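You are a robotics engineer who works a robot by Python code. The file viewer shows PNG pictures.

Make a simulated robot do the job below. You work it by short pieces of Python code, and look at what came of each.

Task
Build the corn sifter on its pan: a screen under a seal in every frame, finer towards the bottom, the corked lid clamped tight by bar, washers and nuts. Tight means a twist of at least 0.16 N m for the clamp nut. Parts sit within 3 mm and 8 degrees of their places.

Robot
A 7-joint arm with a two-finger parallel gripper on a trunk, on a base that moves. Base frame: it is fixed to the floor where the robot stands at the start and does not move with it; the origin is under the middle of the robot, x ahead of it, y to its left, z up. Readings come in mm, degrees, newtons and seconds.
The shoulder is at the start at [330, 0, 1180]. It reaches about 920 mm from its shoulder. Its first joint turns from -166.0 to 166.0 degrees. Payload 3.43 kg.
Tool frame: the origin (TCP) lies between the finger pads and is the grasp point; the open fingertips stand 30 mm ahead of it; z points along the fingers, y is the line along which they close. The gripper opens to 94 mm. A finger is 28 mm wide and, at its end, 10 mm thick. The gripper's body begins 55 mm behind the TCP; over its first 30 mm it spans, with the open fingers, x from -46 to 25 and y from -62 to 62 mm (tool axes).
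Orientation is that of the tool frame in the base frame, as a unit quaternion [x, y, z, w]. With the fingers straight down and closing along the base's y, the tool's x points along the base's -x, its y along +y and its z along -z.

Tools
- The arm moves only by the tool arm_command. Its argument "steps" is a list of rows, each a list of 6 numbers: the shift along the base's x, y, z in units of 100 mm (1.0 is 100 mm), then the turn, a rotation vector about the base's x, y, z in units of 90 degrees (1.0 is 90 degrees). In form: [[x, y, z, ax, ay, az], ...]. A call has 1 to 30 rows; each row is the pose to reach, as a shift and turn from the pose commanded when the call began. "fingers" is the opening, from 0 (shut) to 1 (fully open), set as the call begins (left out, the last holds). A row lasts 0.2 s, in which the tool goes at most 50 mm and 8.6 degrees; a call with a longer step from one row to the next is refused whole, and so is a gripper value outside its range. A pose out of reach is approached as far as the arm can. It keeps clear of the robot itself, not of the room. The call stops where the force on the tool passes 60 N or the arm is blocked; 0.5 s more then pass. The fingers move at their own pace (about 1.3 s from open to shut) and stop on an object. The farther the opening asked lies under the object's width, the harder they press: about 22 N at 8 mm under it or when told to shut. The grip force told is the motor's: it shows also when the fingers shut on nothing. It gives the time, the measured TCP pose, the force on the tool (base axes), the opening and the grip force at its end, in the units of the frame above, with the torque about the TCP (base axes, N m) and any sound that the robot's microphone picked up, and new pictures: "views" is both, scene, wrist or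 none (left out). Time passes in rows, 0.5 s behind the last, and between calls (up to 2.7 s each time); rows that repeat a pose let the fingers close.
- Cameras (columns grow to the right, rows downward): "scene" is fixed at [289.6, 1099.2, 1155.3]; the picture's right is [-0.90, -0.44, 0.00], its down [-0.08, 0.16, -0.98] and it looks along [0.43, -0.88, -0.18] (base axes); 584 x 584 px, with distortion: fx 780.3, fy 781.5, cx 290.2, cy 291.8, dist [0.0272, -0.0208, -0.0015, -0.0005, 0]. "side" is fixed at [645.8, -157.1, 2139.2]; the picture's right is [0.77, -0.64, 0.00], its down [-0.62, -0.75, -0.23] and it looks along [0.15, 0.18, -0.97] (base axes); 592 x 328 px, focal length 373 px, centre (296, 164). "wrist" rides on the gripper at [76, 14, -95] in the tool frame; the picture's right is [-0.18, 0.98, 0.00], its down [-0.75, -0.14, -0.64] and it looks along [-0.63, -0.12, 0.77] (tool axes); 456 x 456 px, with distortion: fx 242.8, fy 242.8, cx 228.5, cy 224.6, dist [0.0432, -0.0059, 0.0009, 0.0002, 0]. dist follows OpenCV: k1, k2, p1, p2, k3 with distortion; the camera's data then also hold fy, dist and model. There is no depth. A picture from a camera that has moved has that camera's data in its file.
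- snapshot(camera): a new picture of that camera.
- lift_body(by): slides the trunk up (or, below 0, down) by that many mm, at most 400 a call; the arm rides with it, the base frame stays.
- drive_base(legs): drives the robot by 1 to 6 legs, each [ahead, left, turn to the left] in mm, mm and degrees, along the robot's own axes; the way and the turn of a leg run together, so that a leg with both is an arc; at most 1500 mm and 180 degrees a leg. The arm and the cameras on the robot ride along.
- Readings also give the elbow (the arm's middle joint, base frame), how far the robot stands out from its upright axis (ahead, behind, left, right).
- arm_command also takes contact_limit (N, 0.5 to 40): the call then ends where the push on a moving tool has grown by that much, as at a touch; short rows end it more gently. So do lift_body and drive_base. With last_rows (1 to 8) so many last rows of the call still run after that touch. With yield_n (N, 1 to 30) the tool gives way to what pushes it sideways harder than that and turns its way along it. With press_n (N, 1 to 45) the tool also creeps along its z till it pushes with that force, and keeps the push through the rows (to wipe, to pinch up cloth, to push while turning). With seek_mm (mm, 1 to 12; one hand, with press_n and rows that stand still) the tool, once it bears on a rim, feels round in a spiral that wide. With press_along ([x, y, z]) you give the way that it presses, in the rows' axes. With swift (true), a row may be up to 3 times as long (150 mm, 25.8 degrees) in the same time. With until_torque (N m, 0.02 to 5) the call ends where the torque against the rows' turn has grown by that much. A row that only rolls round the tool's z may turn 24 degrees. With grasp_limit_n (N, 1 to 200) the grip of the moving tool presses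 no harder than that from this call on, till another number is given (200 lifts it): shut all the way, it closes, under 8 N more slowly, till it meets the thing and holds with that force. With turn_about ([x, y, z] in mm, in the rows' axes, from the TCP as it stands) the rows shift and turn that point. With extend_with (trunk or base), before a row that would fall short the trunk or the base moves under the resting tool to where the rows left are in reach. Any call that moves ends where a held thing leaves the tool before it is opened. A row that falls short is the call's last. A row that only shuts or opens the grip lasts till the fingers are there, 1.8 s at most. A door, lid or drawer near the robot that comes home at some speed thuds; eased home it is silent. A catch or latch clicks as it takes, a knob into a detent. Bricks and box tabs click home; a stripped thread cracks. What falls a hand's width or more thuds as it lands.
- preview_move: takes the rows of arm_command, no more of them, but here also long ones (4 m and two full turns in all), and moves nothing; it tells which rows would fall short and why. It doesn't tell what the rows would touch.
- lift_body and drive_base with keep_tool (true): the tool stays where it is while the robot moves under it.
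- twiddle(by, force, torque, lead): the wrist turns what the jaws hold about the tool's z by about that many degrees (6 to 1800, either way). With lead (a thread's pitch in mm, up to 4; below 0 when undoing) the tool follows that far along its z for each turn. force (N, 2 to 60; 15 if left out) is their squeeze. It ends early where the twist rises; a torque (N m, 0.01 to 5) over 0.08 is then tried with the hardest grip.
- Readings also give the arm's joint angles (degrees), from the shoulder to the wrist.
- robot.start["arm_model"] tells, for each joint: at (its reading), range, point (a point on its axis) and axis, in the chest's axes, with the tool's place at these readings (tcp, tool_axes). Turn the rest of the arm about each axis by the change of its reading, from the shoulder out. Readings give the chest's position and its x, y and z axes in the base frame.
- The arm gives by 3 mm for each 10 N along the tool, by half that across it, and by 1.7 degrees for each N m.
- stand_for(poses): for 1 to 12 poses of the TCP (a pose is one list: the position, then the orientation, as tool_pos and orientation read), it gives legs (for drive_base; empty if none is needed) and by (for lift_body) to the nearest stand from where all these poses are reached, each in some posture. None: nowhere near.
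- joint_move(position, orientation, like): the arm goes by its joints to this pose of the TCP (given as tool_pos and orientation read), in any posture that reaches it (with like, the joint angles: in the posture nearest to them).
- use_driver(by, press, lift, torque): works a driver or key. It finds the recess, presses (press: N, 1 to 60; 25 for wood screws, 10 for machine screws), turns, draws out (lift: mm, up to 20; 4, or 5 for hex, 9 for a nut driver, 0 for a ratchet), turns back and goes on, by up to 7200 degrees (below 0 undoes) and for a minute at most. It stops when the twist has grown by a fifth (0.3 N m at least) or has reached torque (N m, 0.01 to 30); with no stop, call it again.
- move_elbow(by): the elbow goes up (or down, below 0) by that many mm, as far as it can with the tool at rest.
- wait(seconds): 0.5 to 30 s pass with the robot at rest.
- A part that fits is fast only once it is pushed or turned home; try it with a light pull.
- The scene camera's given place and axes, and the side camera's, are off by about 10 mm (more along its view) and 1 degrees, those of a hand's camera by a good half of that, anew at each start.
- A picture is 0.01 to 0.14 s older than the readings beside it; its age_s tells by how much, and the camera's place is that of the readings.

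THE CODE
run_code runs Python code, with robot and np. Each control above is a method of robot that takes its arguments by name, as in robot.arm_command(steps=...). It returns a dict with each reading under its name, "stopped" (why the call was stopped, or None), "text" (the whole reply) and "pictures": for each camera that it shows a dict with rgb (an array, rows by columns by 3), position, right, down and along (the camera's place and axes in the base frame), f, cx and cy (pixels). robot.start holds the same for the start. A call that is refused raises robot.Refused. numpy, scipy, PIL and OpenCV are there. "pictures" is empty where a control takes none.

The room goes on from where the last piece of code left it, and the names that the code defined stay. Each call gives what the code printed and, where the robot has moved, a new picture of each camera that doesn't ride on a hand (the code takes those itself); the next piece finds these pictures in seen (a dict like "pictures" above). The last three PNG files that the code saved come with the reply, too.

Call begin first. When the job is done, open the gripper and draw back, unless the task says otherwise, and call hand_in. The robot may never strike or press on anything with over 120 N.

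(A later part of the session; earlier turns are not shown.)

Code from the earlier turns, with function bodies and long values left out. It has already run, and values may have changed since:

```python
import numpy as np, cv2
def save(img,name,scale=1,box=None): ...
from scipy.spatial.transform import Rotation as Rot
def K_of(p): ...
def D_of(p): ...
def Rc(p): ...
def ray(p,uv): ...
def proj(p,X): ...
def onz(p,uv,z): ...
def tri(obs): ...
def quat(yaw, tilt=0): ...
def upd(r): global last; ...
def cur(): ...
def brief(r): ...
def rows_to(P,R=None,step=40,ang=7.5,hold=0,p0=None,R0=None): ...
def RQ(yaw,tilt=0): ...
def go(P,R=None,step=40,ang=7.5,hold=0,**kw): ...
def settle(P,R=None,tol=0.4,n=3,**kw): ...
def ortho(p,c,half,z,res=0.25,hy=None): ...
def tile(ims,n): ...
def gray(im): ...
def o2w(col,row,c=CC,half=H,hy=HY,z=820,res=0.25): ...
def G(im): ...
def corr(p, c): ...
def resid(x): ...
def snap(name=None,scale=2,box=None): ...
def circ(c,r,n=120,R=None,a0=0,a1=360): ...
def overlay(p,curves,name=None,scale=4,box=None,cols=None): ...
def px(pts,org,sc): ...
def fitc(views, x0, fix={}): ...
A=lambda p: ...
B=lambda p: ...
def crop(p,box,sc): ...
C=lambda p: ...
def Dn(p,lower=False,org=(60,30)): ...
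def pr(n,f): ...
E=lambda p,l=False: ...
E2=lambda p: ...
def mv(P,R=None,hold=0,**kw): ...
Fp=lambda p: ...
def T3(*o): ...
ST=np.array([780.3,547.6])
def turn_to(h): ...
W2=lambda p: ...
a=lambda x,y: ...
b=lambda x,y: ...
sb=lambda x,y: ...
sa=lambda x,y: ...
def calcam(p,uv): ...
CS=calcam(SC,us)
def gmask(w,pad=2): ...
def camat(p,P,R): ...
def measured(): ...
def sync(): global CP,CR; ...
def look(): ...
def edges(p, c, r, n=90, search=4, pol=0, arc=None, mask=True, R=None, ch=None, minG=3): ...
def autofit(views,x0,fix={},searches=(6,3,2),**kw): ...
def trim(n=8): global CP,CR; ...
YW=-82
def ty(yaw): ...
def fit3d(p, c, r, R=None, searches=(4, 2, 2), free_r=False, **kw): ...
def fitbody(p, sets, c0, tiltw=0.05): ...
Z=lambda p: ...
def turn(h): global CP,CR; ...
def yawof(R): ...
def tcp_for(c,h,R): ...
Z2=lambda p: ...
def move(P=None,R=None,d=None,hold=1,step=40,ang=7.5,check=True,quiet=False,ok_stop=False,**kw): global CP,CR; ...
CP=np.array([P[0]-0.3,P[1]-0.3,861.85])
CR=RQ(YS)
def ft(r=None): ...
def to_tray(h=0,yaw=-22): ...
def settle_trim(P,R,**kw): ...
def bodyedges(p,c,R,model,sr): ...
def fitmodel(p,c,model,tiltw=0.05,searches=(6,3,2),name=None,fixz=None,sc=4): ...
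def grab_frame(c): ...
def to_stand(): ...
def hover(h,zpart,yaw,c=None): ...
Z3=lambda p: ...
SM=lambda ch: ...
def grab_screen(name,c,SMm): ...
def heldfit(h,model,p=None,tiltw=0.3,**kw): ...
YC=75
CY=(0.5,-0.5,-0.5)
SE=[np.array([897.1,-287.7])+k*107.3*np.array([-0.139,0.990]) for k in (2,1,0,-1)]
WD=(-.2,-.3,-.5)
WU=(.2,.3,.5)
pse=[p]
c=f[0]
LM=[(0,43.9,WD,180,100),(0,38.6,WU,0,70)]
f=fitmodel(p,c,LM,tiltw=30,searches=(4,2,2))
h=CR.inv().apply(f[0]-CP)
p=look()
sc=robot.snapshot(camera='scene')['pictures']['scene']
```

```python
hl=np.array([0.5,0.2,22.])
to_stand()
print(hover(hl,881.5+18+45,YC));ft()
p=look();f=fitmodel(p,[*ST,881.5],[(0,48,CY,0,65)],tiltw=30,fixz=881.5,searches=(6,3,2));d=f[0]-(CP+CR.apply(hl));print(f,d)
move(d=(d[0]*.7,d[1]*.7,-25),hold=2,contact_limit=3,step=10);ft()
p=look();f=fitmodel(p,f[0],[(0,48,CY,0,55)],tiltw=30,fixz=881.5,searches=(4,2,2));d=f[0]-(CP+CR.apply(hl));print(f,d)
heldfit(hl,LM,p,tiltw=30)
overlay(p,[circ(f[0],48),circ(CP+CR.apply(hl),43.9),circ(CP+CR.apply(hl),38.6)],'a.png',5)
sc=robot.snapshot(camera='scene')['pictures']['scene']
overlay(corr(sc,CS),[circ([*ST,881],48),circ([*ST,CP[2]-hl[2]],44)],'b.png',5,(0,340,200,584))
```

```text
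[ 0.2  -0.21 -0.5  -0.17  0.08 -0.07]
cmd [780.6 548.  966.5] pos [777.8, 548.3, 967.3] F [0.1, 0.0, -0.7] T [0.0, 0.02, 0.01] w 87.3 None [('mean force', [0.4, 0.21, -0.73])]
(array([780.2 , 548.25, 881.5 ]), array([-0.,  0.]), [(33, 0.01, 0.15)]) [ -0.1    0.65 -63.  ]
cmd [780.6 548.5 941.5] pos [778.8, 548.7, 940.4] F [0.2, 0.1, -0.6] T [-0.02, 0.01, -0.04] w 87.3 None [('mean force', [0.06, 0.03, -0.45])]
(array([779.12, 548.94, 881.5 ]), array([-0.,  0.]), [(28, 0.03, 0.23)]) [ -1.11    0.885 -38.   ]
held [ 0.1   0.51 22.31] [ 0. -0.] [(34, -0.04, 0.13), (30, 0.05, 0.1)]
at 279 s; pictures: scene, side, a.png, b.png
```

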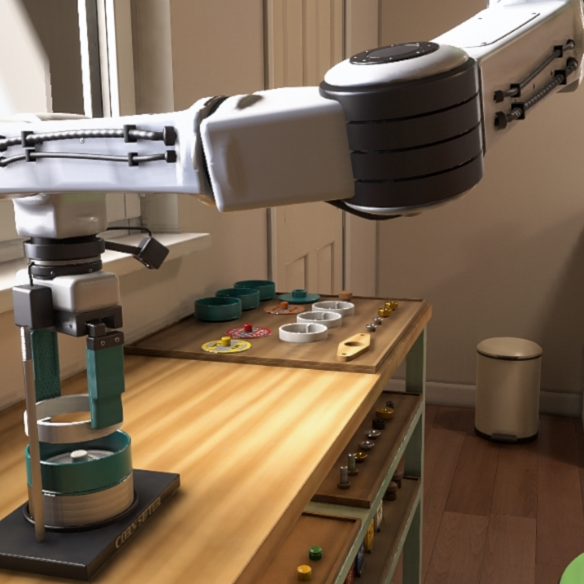

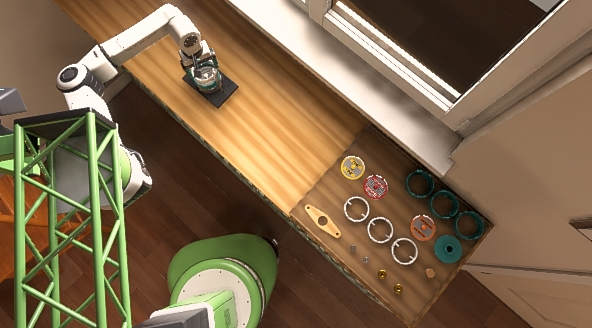

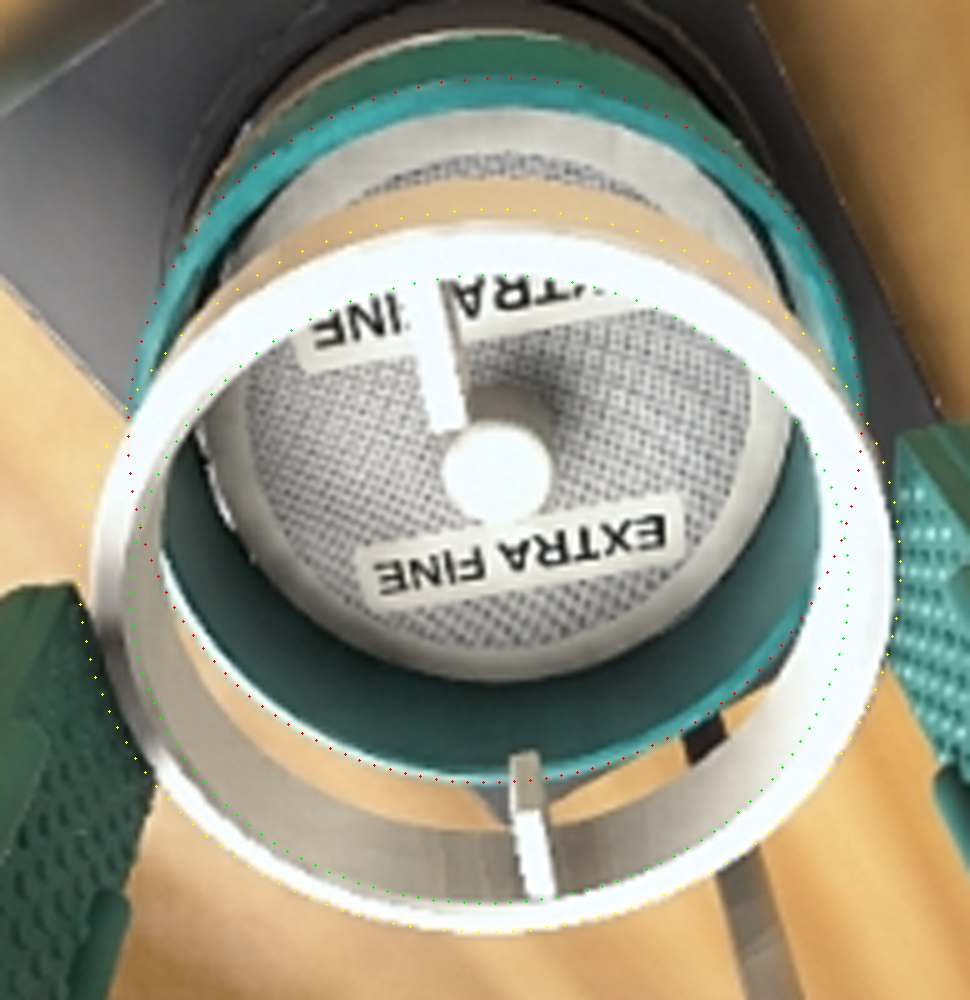

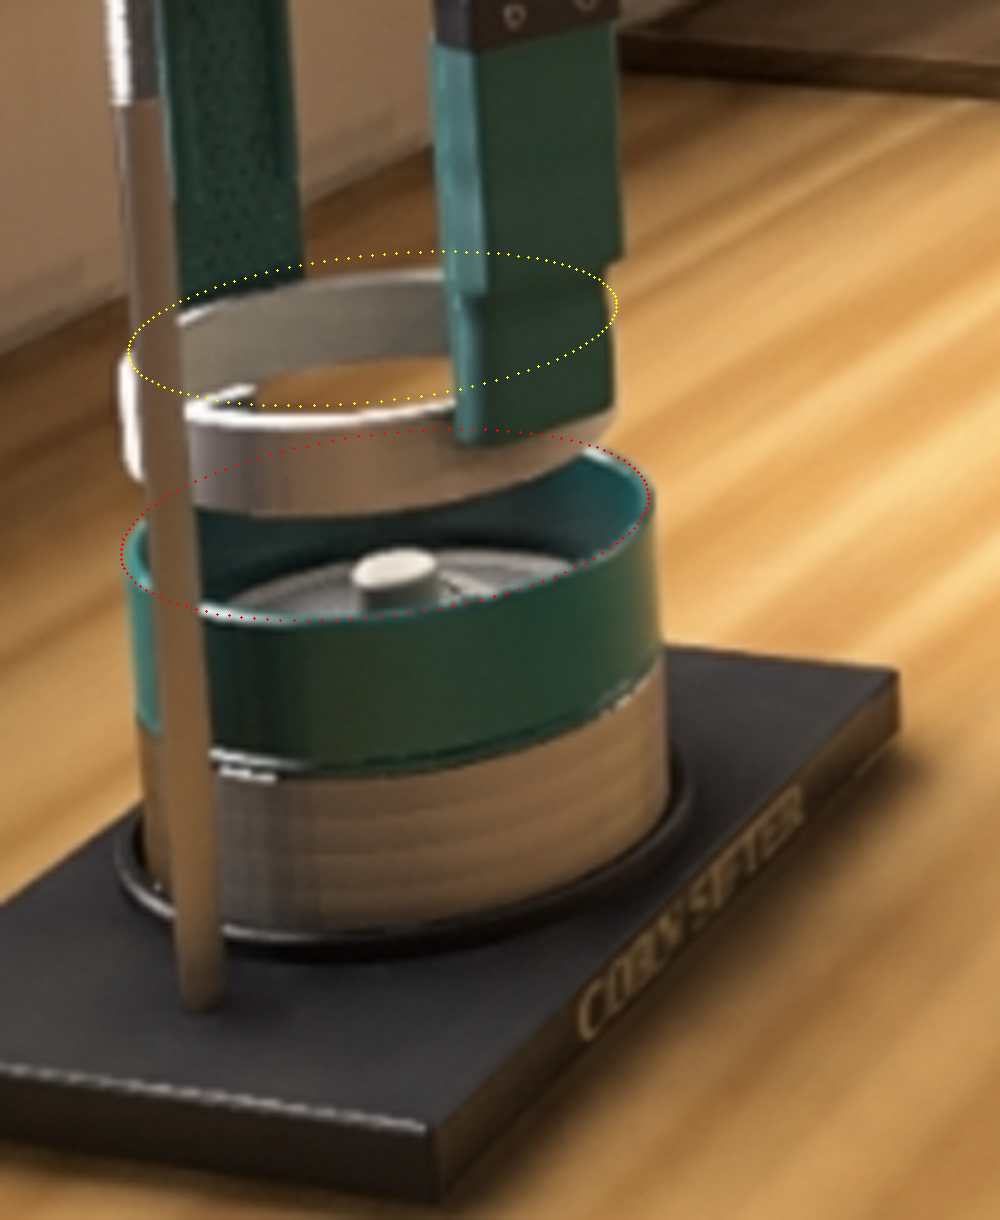

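```python
hl=np.array([-0.5,0.3,23.5])
d=f[0]-(CP+CR.apply(hl));print(d)
move(d=(d[0]*.8,d[1]*.8,-12),hold=2,contact_limit=3,step=6);ft()
p=look();f=fitmodel(p,f[0],[(0,48,CY,0,55)],tiltw=30,fixz=881.5,searches=(4,2,2));d=f[0]-(CP+CR.apply(hl));print(f,d)
overlay(p,[circ(f[0],48),circ(CP+CR.apply(hl),43.9),circ(CP+CR.apply(hl),38.6)],'a.png',5)
if np.linalg.norm(d[:2])<1.2:
    move(d=(d[0]*.6,d[1]*.6,-3),hold=1,contact_limit=2,step=3);ft()
    r=move([CP[0],CP[1],908],hold=1,step=1.5,contact_limit=2,ok_stop=True,check=False);ft();print('fingertips z',CP[2]-30)
    p=look();save(p['rgb'],'b.png',4,(100,40,360,280))
    sc=robot.snapshot(camera='scene')['pictures']['scene'];save(sc['rgb'],'c.png',6,(0,380,200,560))
```

```text
[ -1.27222646  -0.10680773 -36.5       ]
cmd [779.5 548.4 929.5] pos [778.2, 548.4, 930.0] F [0.3, 0.2, -0.4] T [0.02, 0.0, -0.02] w 87.3 None [('mean force', [0.1, -0.07, -0.56])]
(array([779.28, 548.07, 881.5 ]), array([-0.,  0.]), [(27, 0.01, 0.12)]) [ -0.09444529  -0.89136155 -24.5       ]
cmd [779.5 547.9 926.5] pos [776.8, 548.0, 927.4] F [0.3, -0.8, -1.0] T [0.02, -0.02, -0.02] w 87.3 None []
cmd [779.5 547.9 915.1] pos [778.3, 547.4, 915.9] F [0.5, -0.9, -0.7] T [-0.03, -0.02, -0.03] w 87.3 stopped in row 9: the force on the tool  [('stopped in row 9', "the force on the tool changed by as much as was asked; the commanded pose now lies on the row's line, as far along as the tool got")]
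fingertips z 885.0908634201063
at 283 s; pictures: scene, side, a.png, b.png, c.png
```

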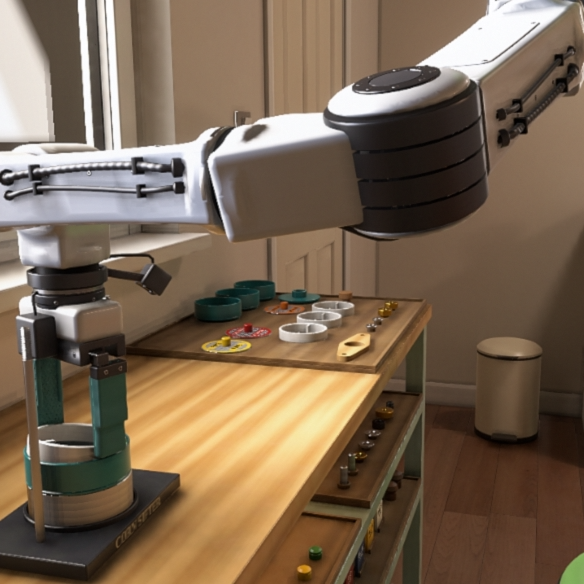

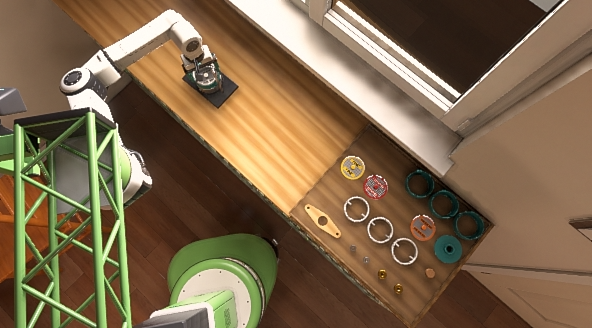

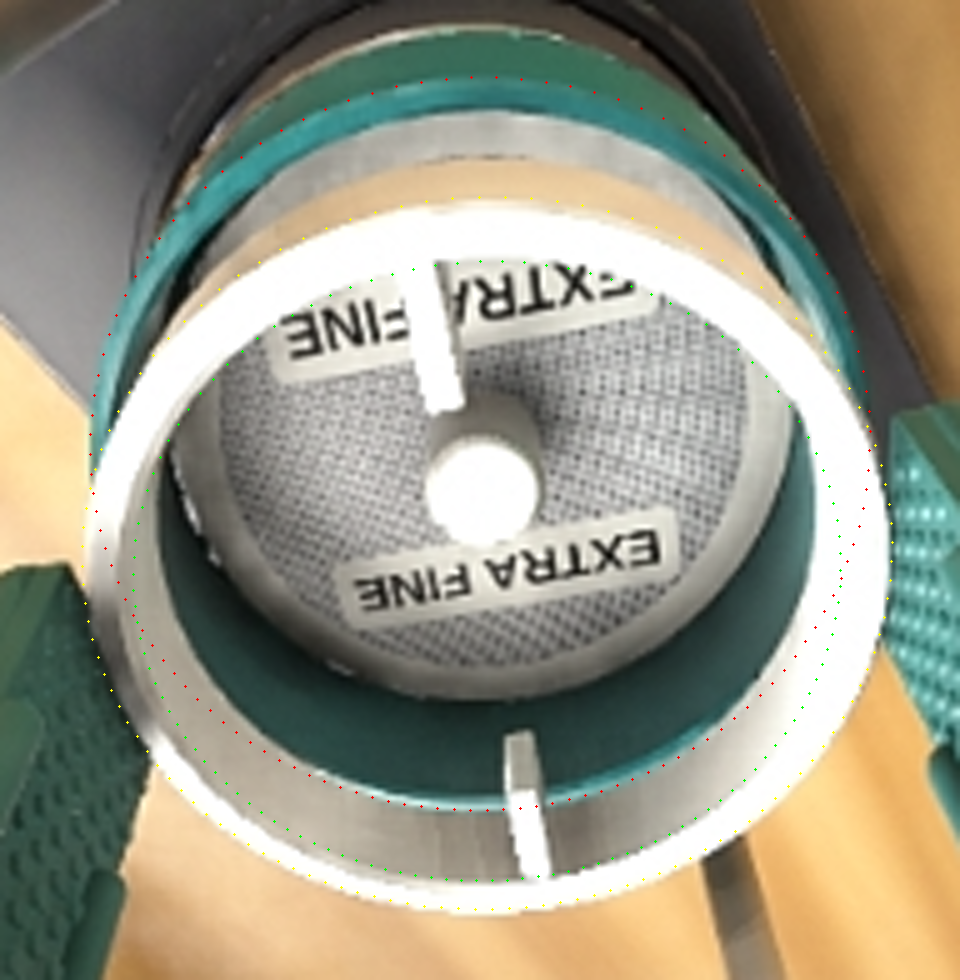

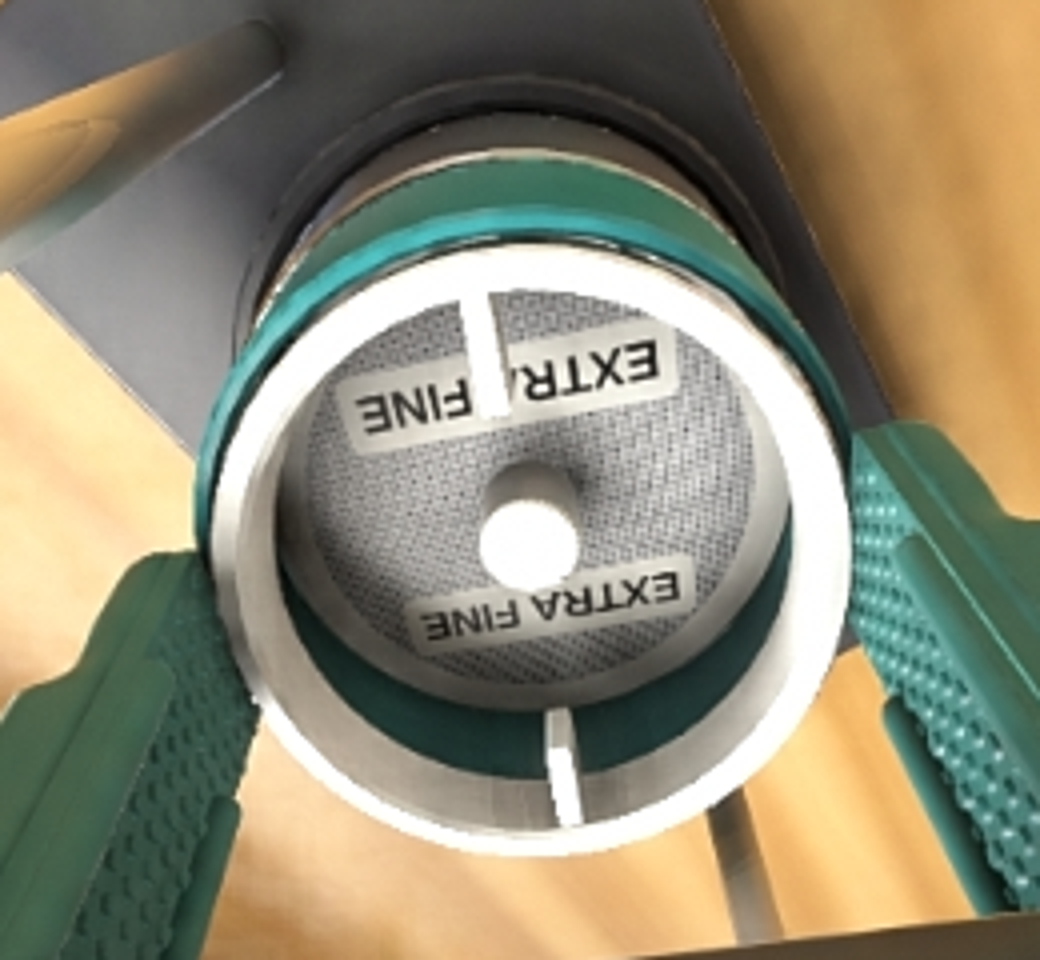

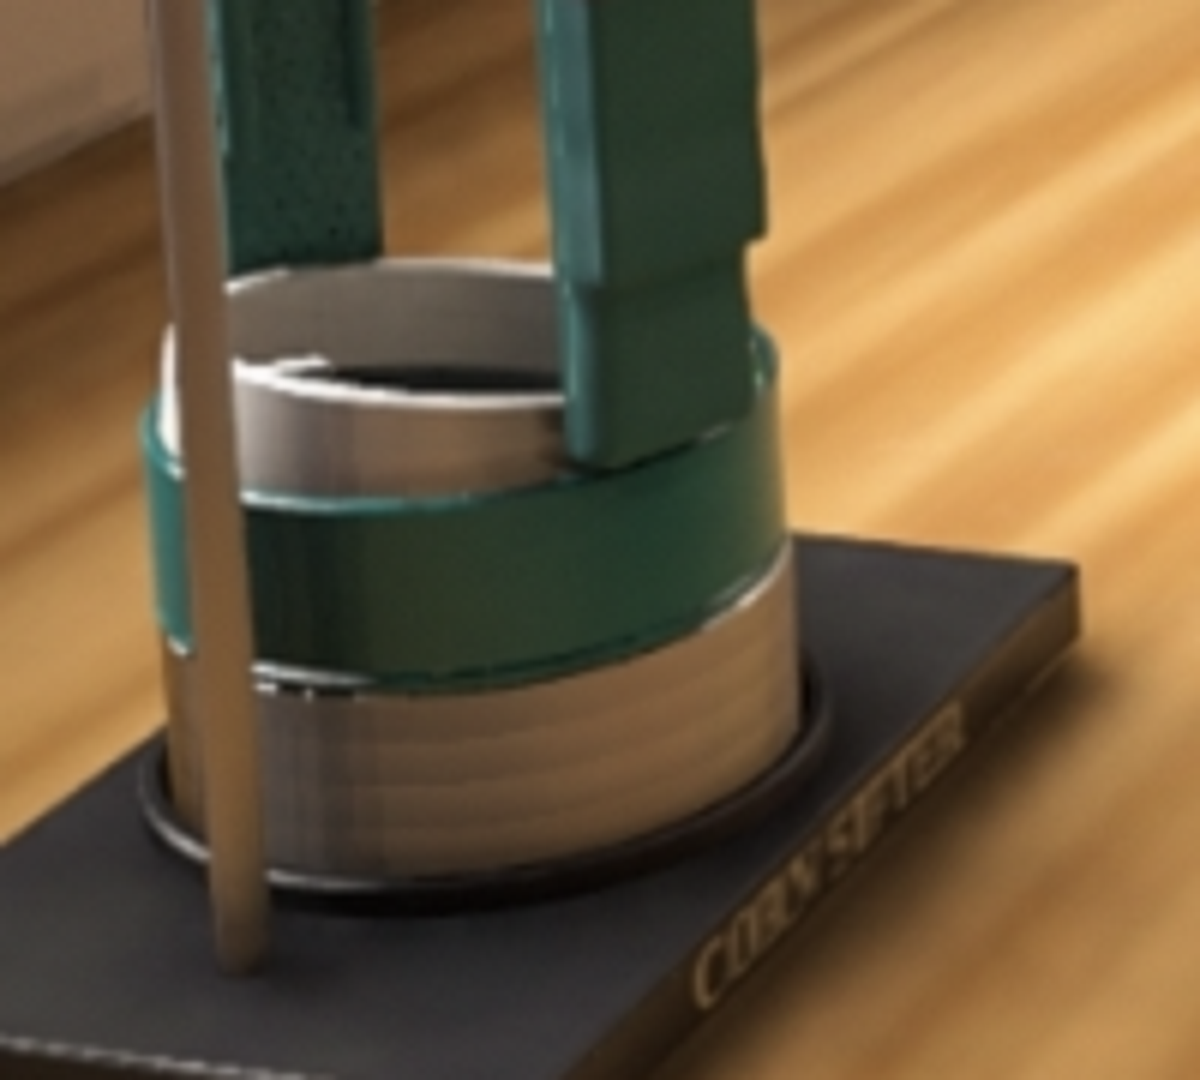

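```python
Q=lambda p_:px(p_,(100,40),4)
sets=[(Q([(212,570),(225,470),(852,520),(835,660),(740,790),(640,845),(545,858),(420,835),(300,755),(530,243),(400,268),(660,268),(770,345)]),0,43.6),(Q([(530,289),(420,310),(640,312),(720,365),(345,360),(545,835),(440,812),(660,812)]),0,38.6)]
g=fitbody(p,sets,CP+CR.apply(hl),tiltw=0.001);print(g,CR.inv().apply(g[0]-CP),CR.inv().apply([*g[1],0]))
f=fitmodel(p,f[0],[(0,48,CY,0,55)],tiltw=30,fixz=881.5,searches=(3,2,2));print(f,CR.inv().apply(f[0]-CP))
s2=fitmodel(p,[*f[0][:2],858],[(0,36.75,(.33,.33,.33),180,110)],tiltw=30,searches=(3,2,2));print(s2,CR.inv().apply(s2[0]-CP))
Rg=Rot.from_rotvec([*g[1],0],degrees=True)
overlay(p,[circ(f[0],48),circ(g[0],43.6,R=Rg),circ(g[0]+Rg.apply([0,0,-16]),38.6,R=Rg)],'a.png',5)
```

```text
(array([779.35703202, 547.5351922 , 891.99845507]), array([12.65193285,  0.19340974]), np.float64(0.20601108487201475)) [ 0.35082066  0.03138466 23.09240835] [ -3.46138064 -12.17077056   0.        ]
(array([779.74, 549.49, 881.5 ]), array([-0.,  0.]), [(26, 0.05, 0.13)]) [-1.63649808  0.16740749 33.59086342]
(array([779.33, 550.04, 858.78]), array([-0., -0.]), [(50, -0.0, 0.1)]) [-2.06164148  0.70578755 56.31086342]
at 283 s; pictures: a.png
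```

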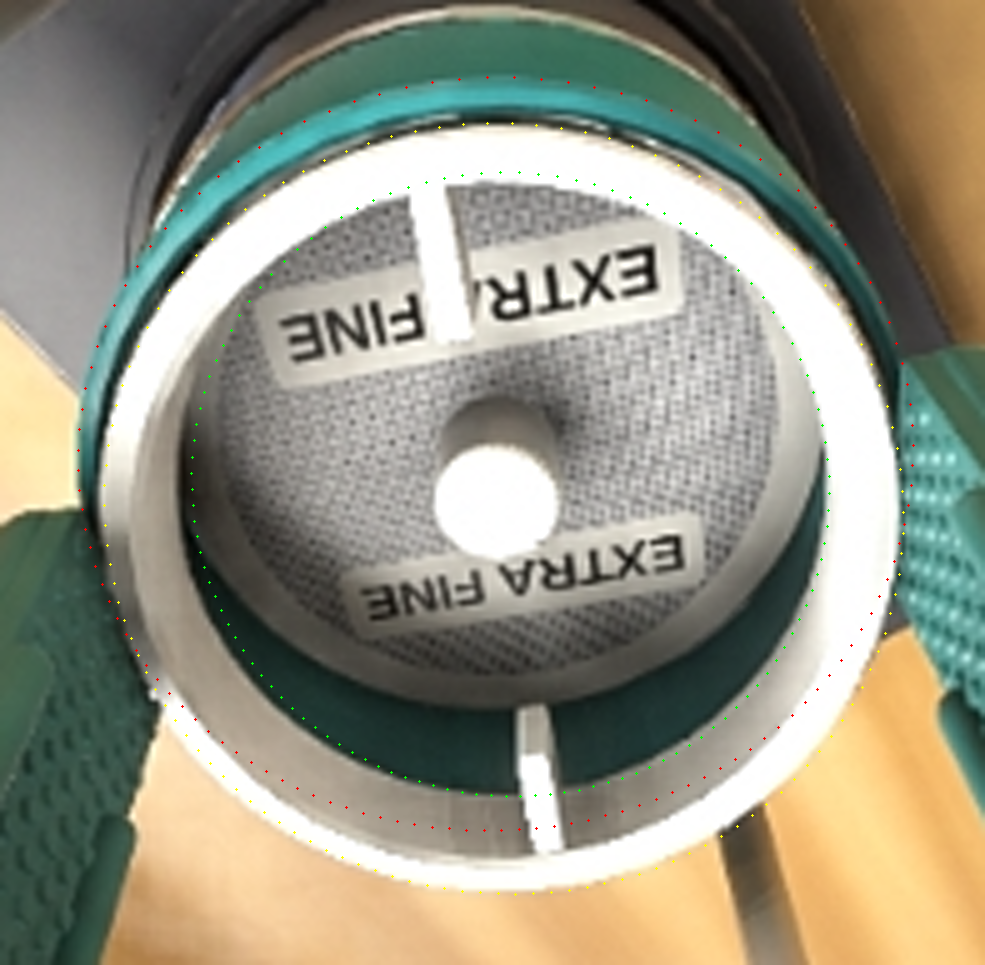

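```python
move(d=(0,0,50),hold=2,step=5,contact_limit=3);ft()
p=look()
f=fitmodel(p,[*ST,881.5],[(0,48,CY,0,55)],tiltw=30,fixz=881.5,searches=(4,2,2));print('near arc',f)
f2=fitmodel(p,f[0],[(0,48,CY,0,60),(0,48,CY,180,50)],tiltw=30,searches=(3,2,2));print('both',f2)
overlay(p,[circ(f2[0],48)],'a.png',5)
sc=robot.snapshot(camera='scene')['pictures']['scene']
overlay(corr(sc,CS),[circ([*ST,881],48)],'b.png',5,(0,340,200,584))
to_tray(12,yaw=-22)
c=np.array([869.4,-72.2])
move([c[0],c[1],900],RQ(YW),hold=0)
print(settle_trim([c[0],c[1],870],RQ(YW)))
r=move([c[0],c[1],846],hold=1,step=2,contact_limit=4,ok_stop=True);ft()
p=look();save(p['rgb'],'c.png',4,(100,40,360,280))
```

```text
cmd [779.5 547.9 965.1] pos [779.5, 546.4, 965.2] F [-0.4, 0.3, 0.0] T [0.03, 0.0, 0.01] w 87.3 None [('mean force', [-0.03, 0.18, -0.32])]
near arc (array([779.21, 549.02, 881.5 ]), array([-0.,  0.]), [(28, 0.02, 0.17)])
both (array([779.05, 549.2 , 880.68]), array([-0.,  0.]), [(31, 0.05, 0.2), (26, -0.02, 0.1)])
[-0.87  0.48 -0.58 -0.01  0.16  0.11]
cmd [869.4 -72.2 849.8] pos [870.9, -73.0, 849.3] F [-0.1, 0.9, 1.1] T [-0.03, 0.04, 0.0] w 87.3 stopped in row 13: the force on the tool [('stopped in row 13', "the force on the tool changed by as much as was asked; the commanded pose now lies on the row's line, as far along as the tool got")]
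at 301 s; pictures: scene, side, a.png, b.png, c.png
```

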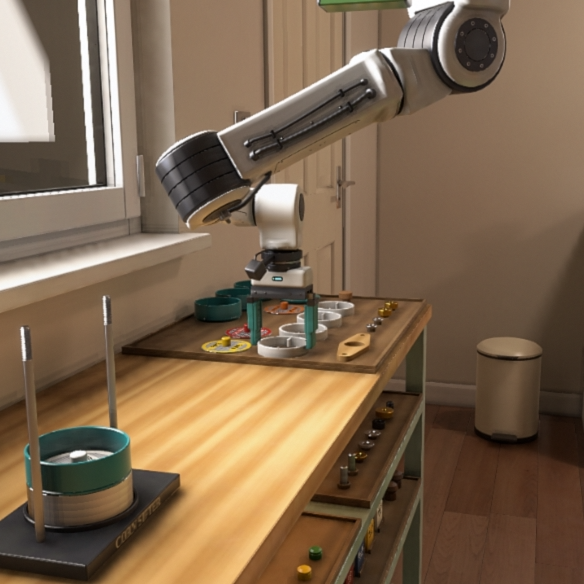

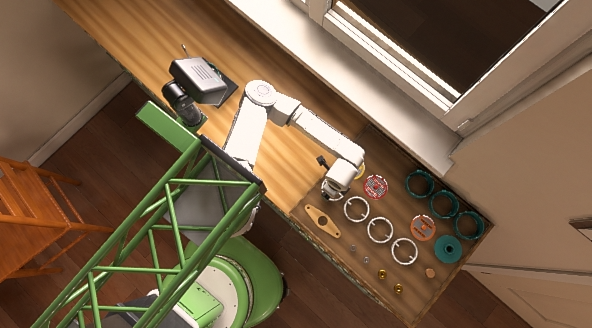

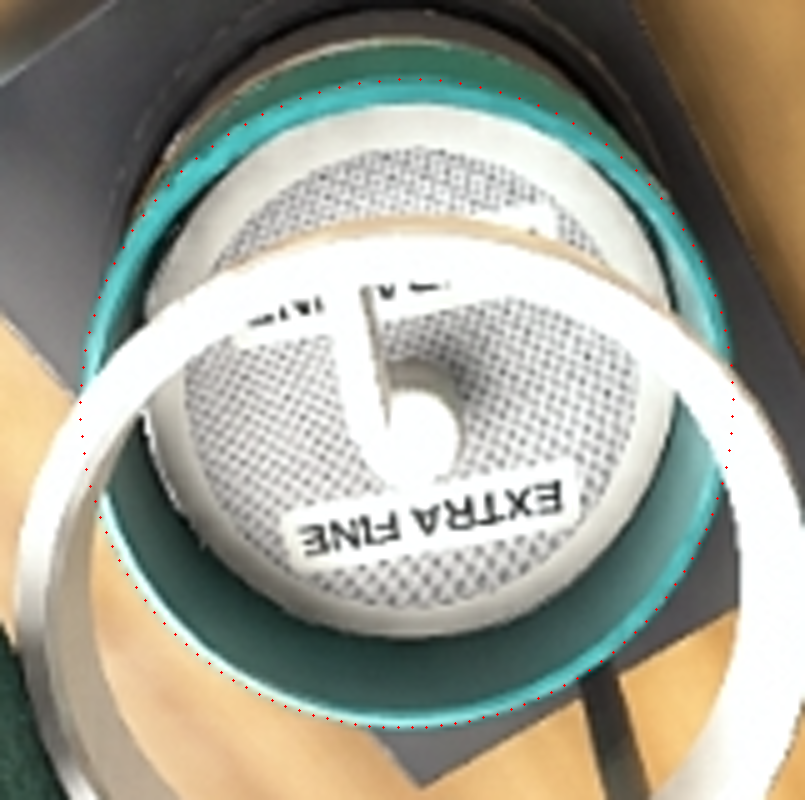

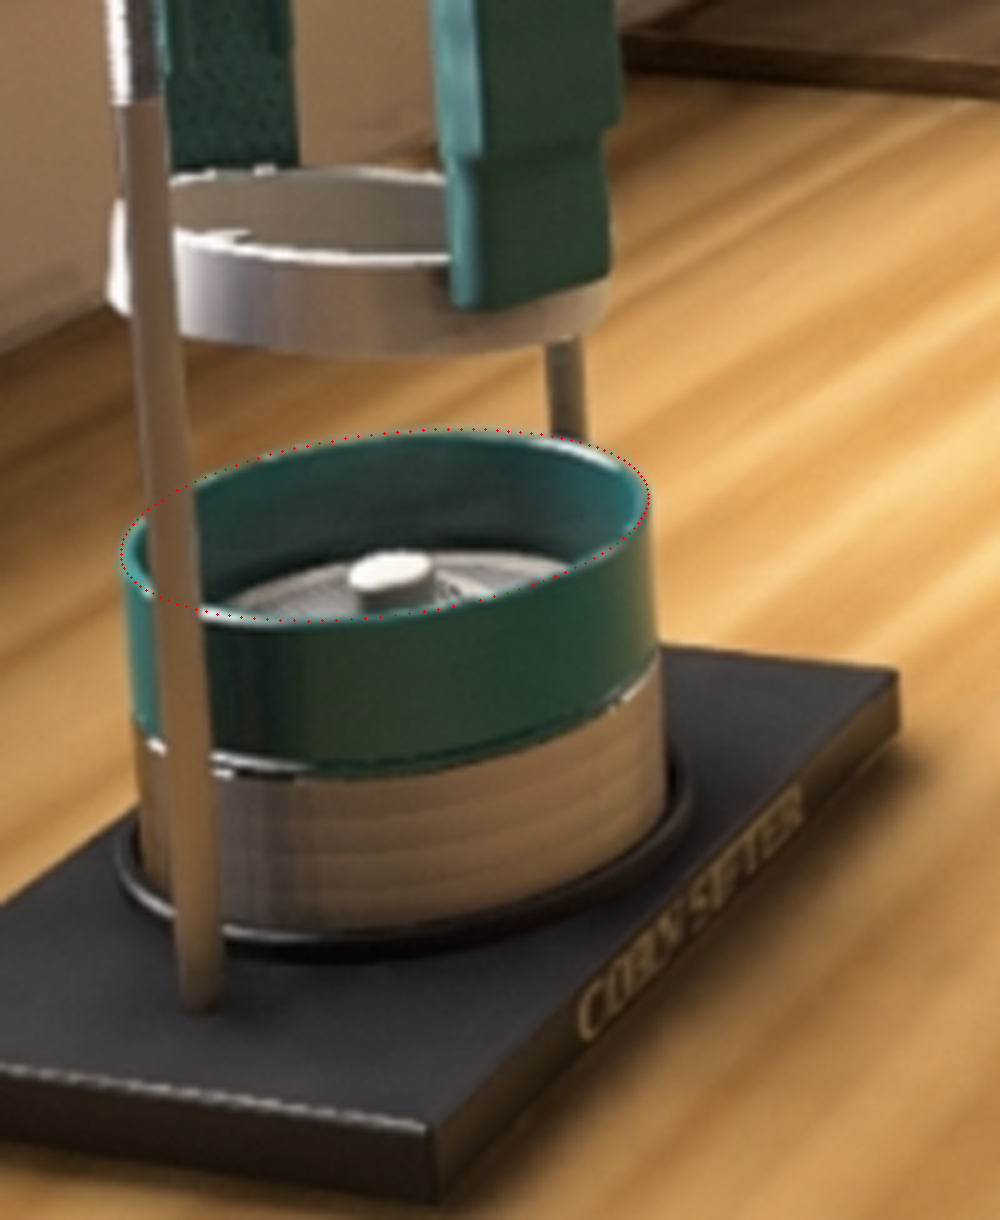

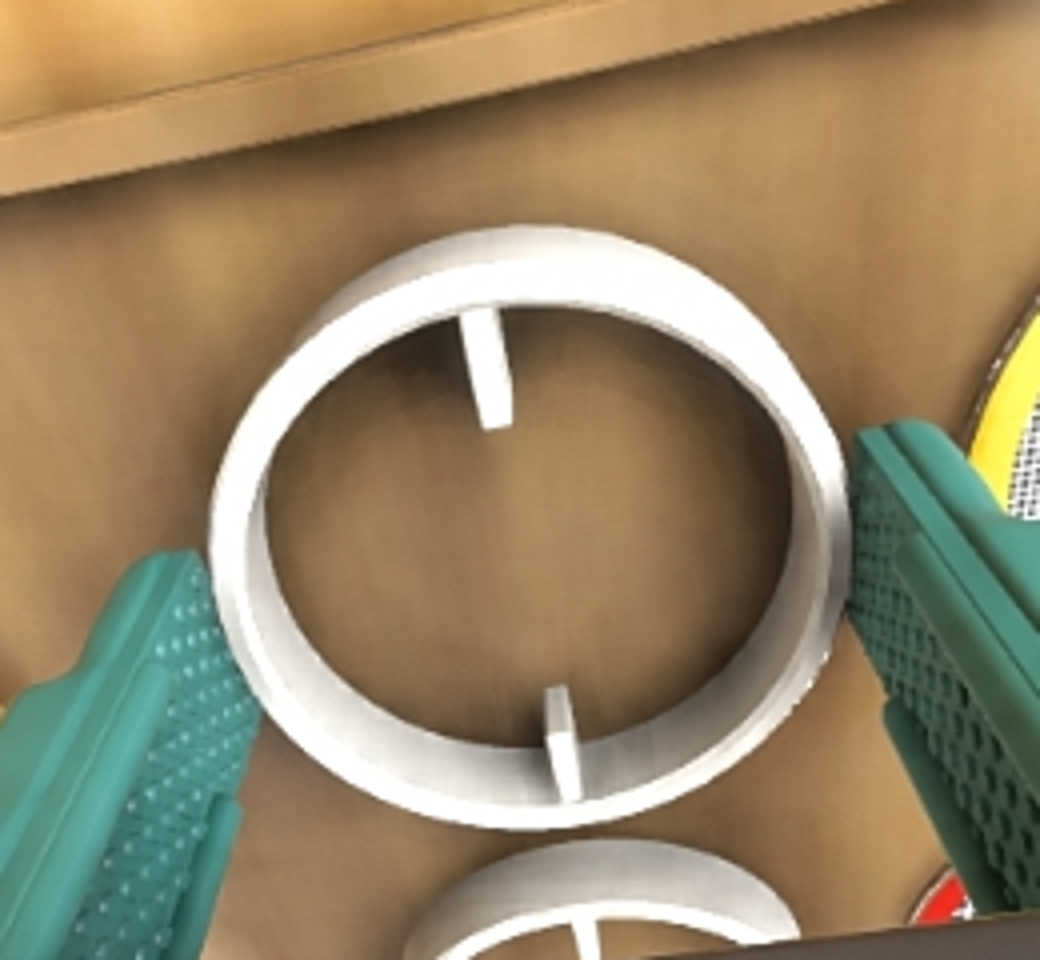

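```python
move(fingers=1,hold=4);ft()
move(d=(0,0,18),step=6,hold=0)
move(fingers=0.42,hold=7);ft()
move([CP[0],CP[1],844],hold=2,step=4,contact_limit=3);ft()
p=look();save(p['rgb'],'a.png',4,(100,40,360,280))
r=move(fingers=0.62,hold=6);ft();print(r['text'])
p=look();save(p['rgb'],'b.png',4,(100,40,360,280))
```

```text
cmd [869.4 -72.2 849.8] pos [870.5, -71.1, 848.3] F [-0.1, -0.1, -0.1] T [0.04, 0.0, 0.0] w 94.0 None [('mean force', [0.11, -0.07, 0.3])]
cmd [869.4 -72.2 867.8] pos [871.1, -71.0, 866.7] F [0.7, 0.4, 0.1] T [-0.03, -0.02, 0.0] w 39.5 None [('mean force', [-0.07, -0.06, -0.11])]
cmd [869.4 -72.2 844. ] pos [870.1, -71.8, 842.4] F [0.4, -0.6, -0.1] T [0.01, 0.0, -0.01] w 39.5 None [('mean force', [0.26, 0.24, 0.06])]
cmd [869.4 -72.2 844. ] pos [869.1, -71.4, 844.0] F [0.0, 0.4, 0.6] T [0.05, 0.05, 0.04] w 55.5 None [('mean force', [-0.11, -0.19, -0.09])]
time: 310.7
tool_pos: [869.1, -71.4, 844.0]
orientation: [0.655, 0.755, -0.002, -0.002]
force: [0.0, 0.4, 0.6]
mean force: [-0.11, -0.19, -0.09]
ft_torque: [0.05, 0.05, 0.04]
grip_width: 55.5
grip_force: 0.0
joint angles: [-36.9, 66.1, 112.6, 116.4, -58.7, -82.3, 7.4]
elbow: [814.3, 249.2, 1113.4]
joints allow a turn about the tool's z of: [190.0, -210.0]
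trunk travel left (down, up): [-471.0, 139.0]
robot x, y, heading: [245.7, -48.3, 12.0]
stands out: [724.0, 450.0, 343.0, 346.0]
chest position: [571.2, 20.9, 1275.9]
chest axes: [[0.9784, 0.2068, -0.0002], [-0.2068, 0.9784, 0.0], [0.0002, 0.0001, 1.0]]
at 311 s; pictures: scene, side, a.png, b.png
```

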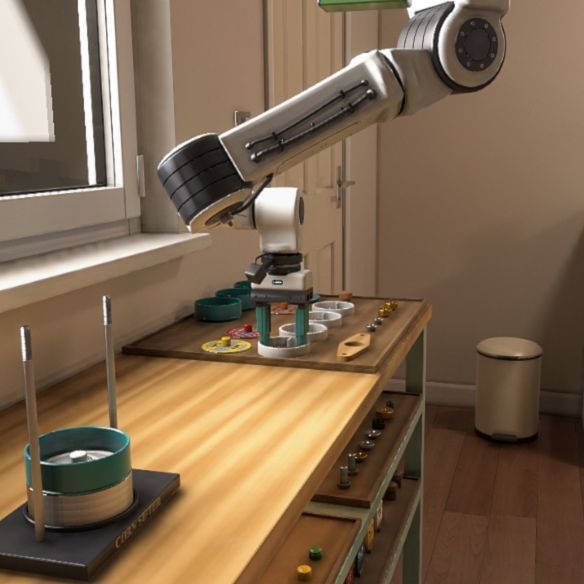

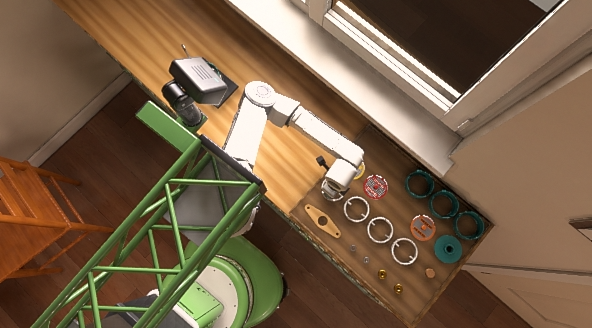

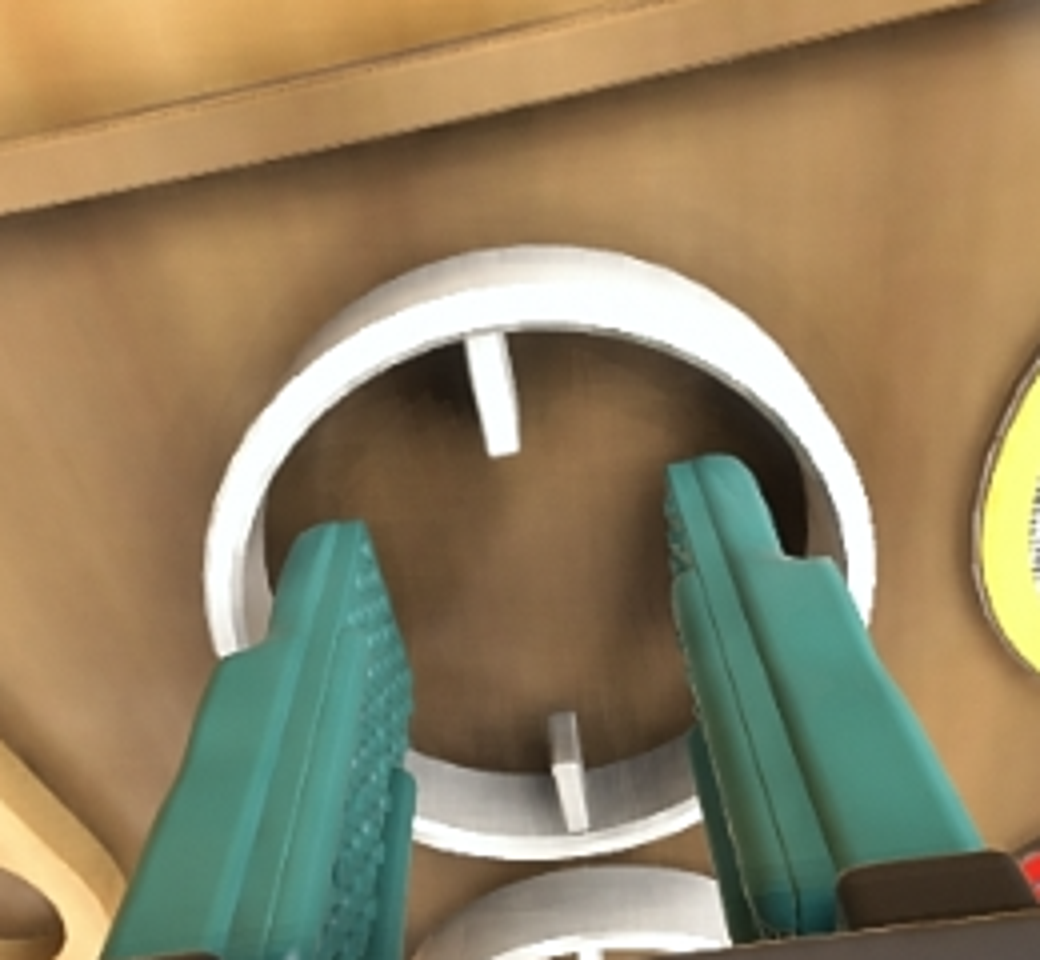

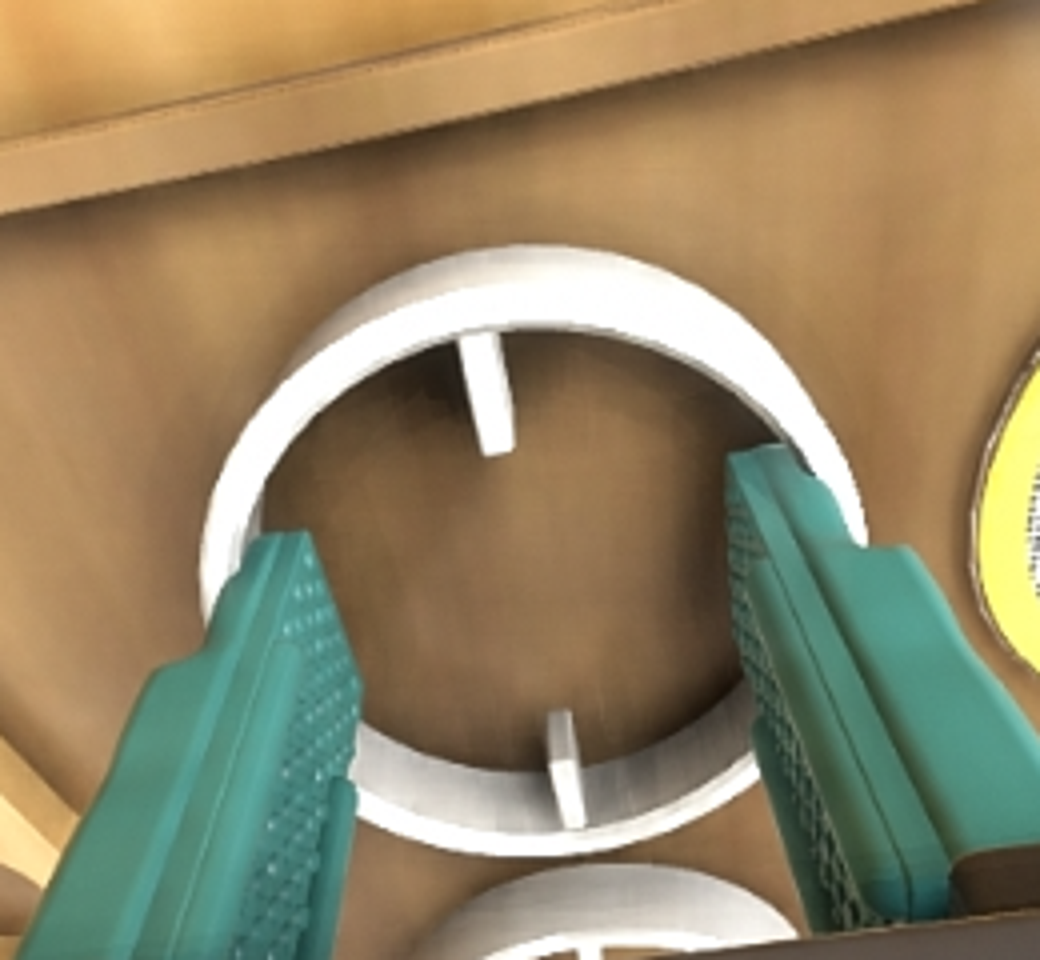

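```python
r=move(fingers=0.68,hold=6);ft()
move(d=(0,0,4),step=2,hold=2);ft()
p=look();a1=crop(p,(100,40,360,280),3)
move(d=(6,0,0),hold=0);move(d=(-6,0,0),hold=0);move(d=(0,6,0),hold=0);move(d=(0,-6,0),hold=0)
upd(robot.wait(seconds=8));ft()
p=look();a2=crop(p,(100,40,360,280),3)
save(np.hstack([a1,a2]),'a.png')
heldfit([0,0,18],LM,p,tiltw=0.05)
sc=robot.snapshot(camera='scene')['pictures']['scene'];save(sc['rgb'],'b.png',8,(230,290,350,380))
```

```text
cmd [869.4 -72.2 844. ] pos [869.2, -71.4, 843.9] F [-0.9, 1.1, 0.8] T [0.03, 0.01, -0.03] w 56.6 None [('mean force', [-0.31, 0.02, 0.91])]
cmd [869.4 -72.2 848. ] pos [871.1, -71.7, 847.5] F [-0.4, -0.5, -0.4] T [-0.03, -0.02, 0.0] w 56.6 None [('mean force', [0.03, -0.1, -0.08])]
cmd [869.4 -72.2 848. ] pos [869.8, -72.2, 847.6] F [-1.2, -0.1, -0.1] T [0.03, -0.04, 0.04] w 56.6 None [('mean force', [0.05, -0.05, -0.2])]
held [-0.67  0.67 16.84] [-0.03 -0.06] [(22, 0.01, 0.06), (27, -0.04, 0.05)]
at 329 s; pictures: scene, side, a.png, b.png
```

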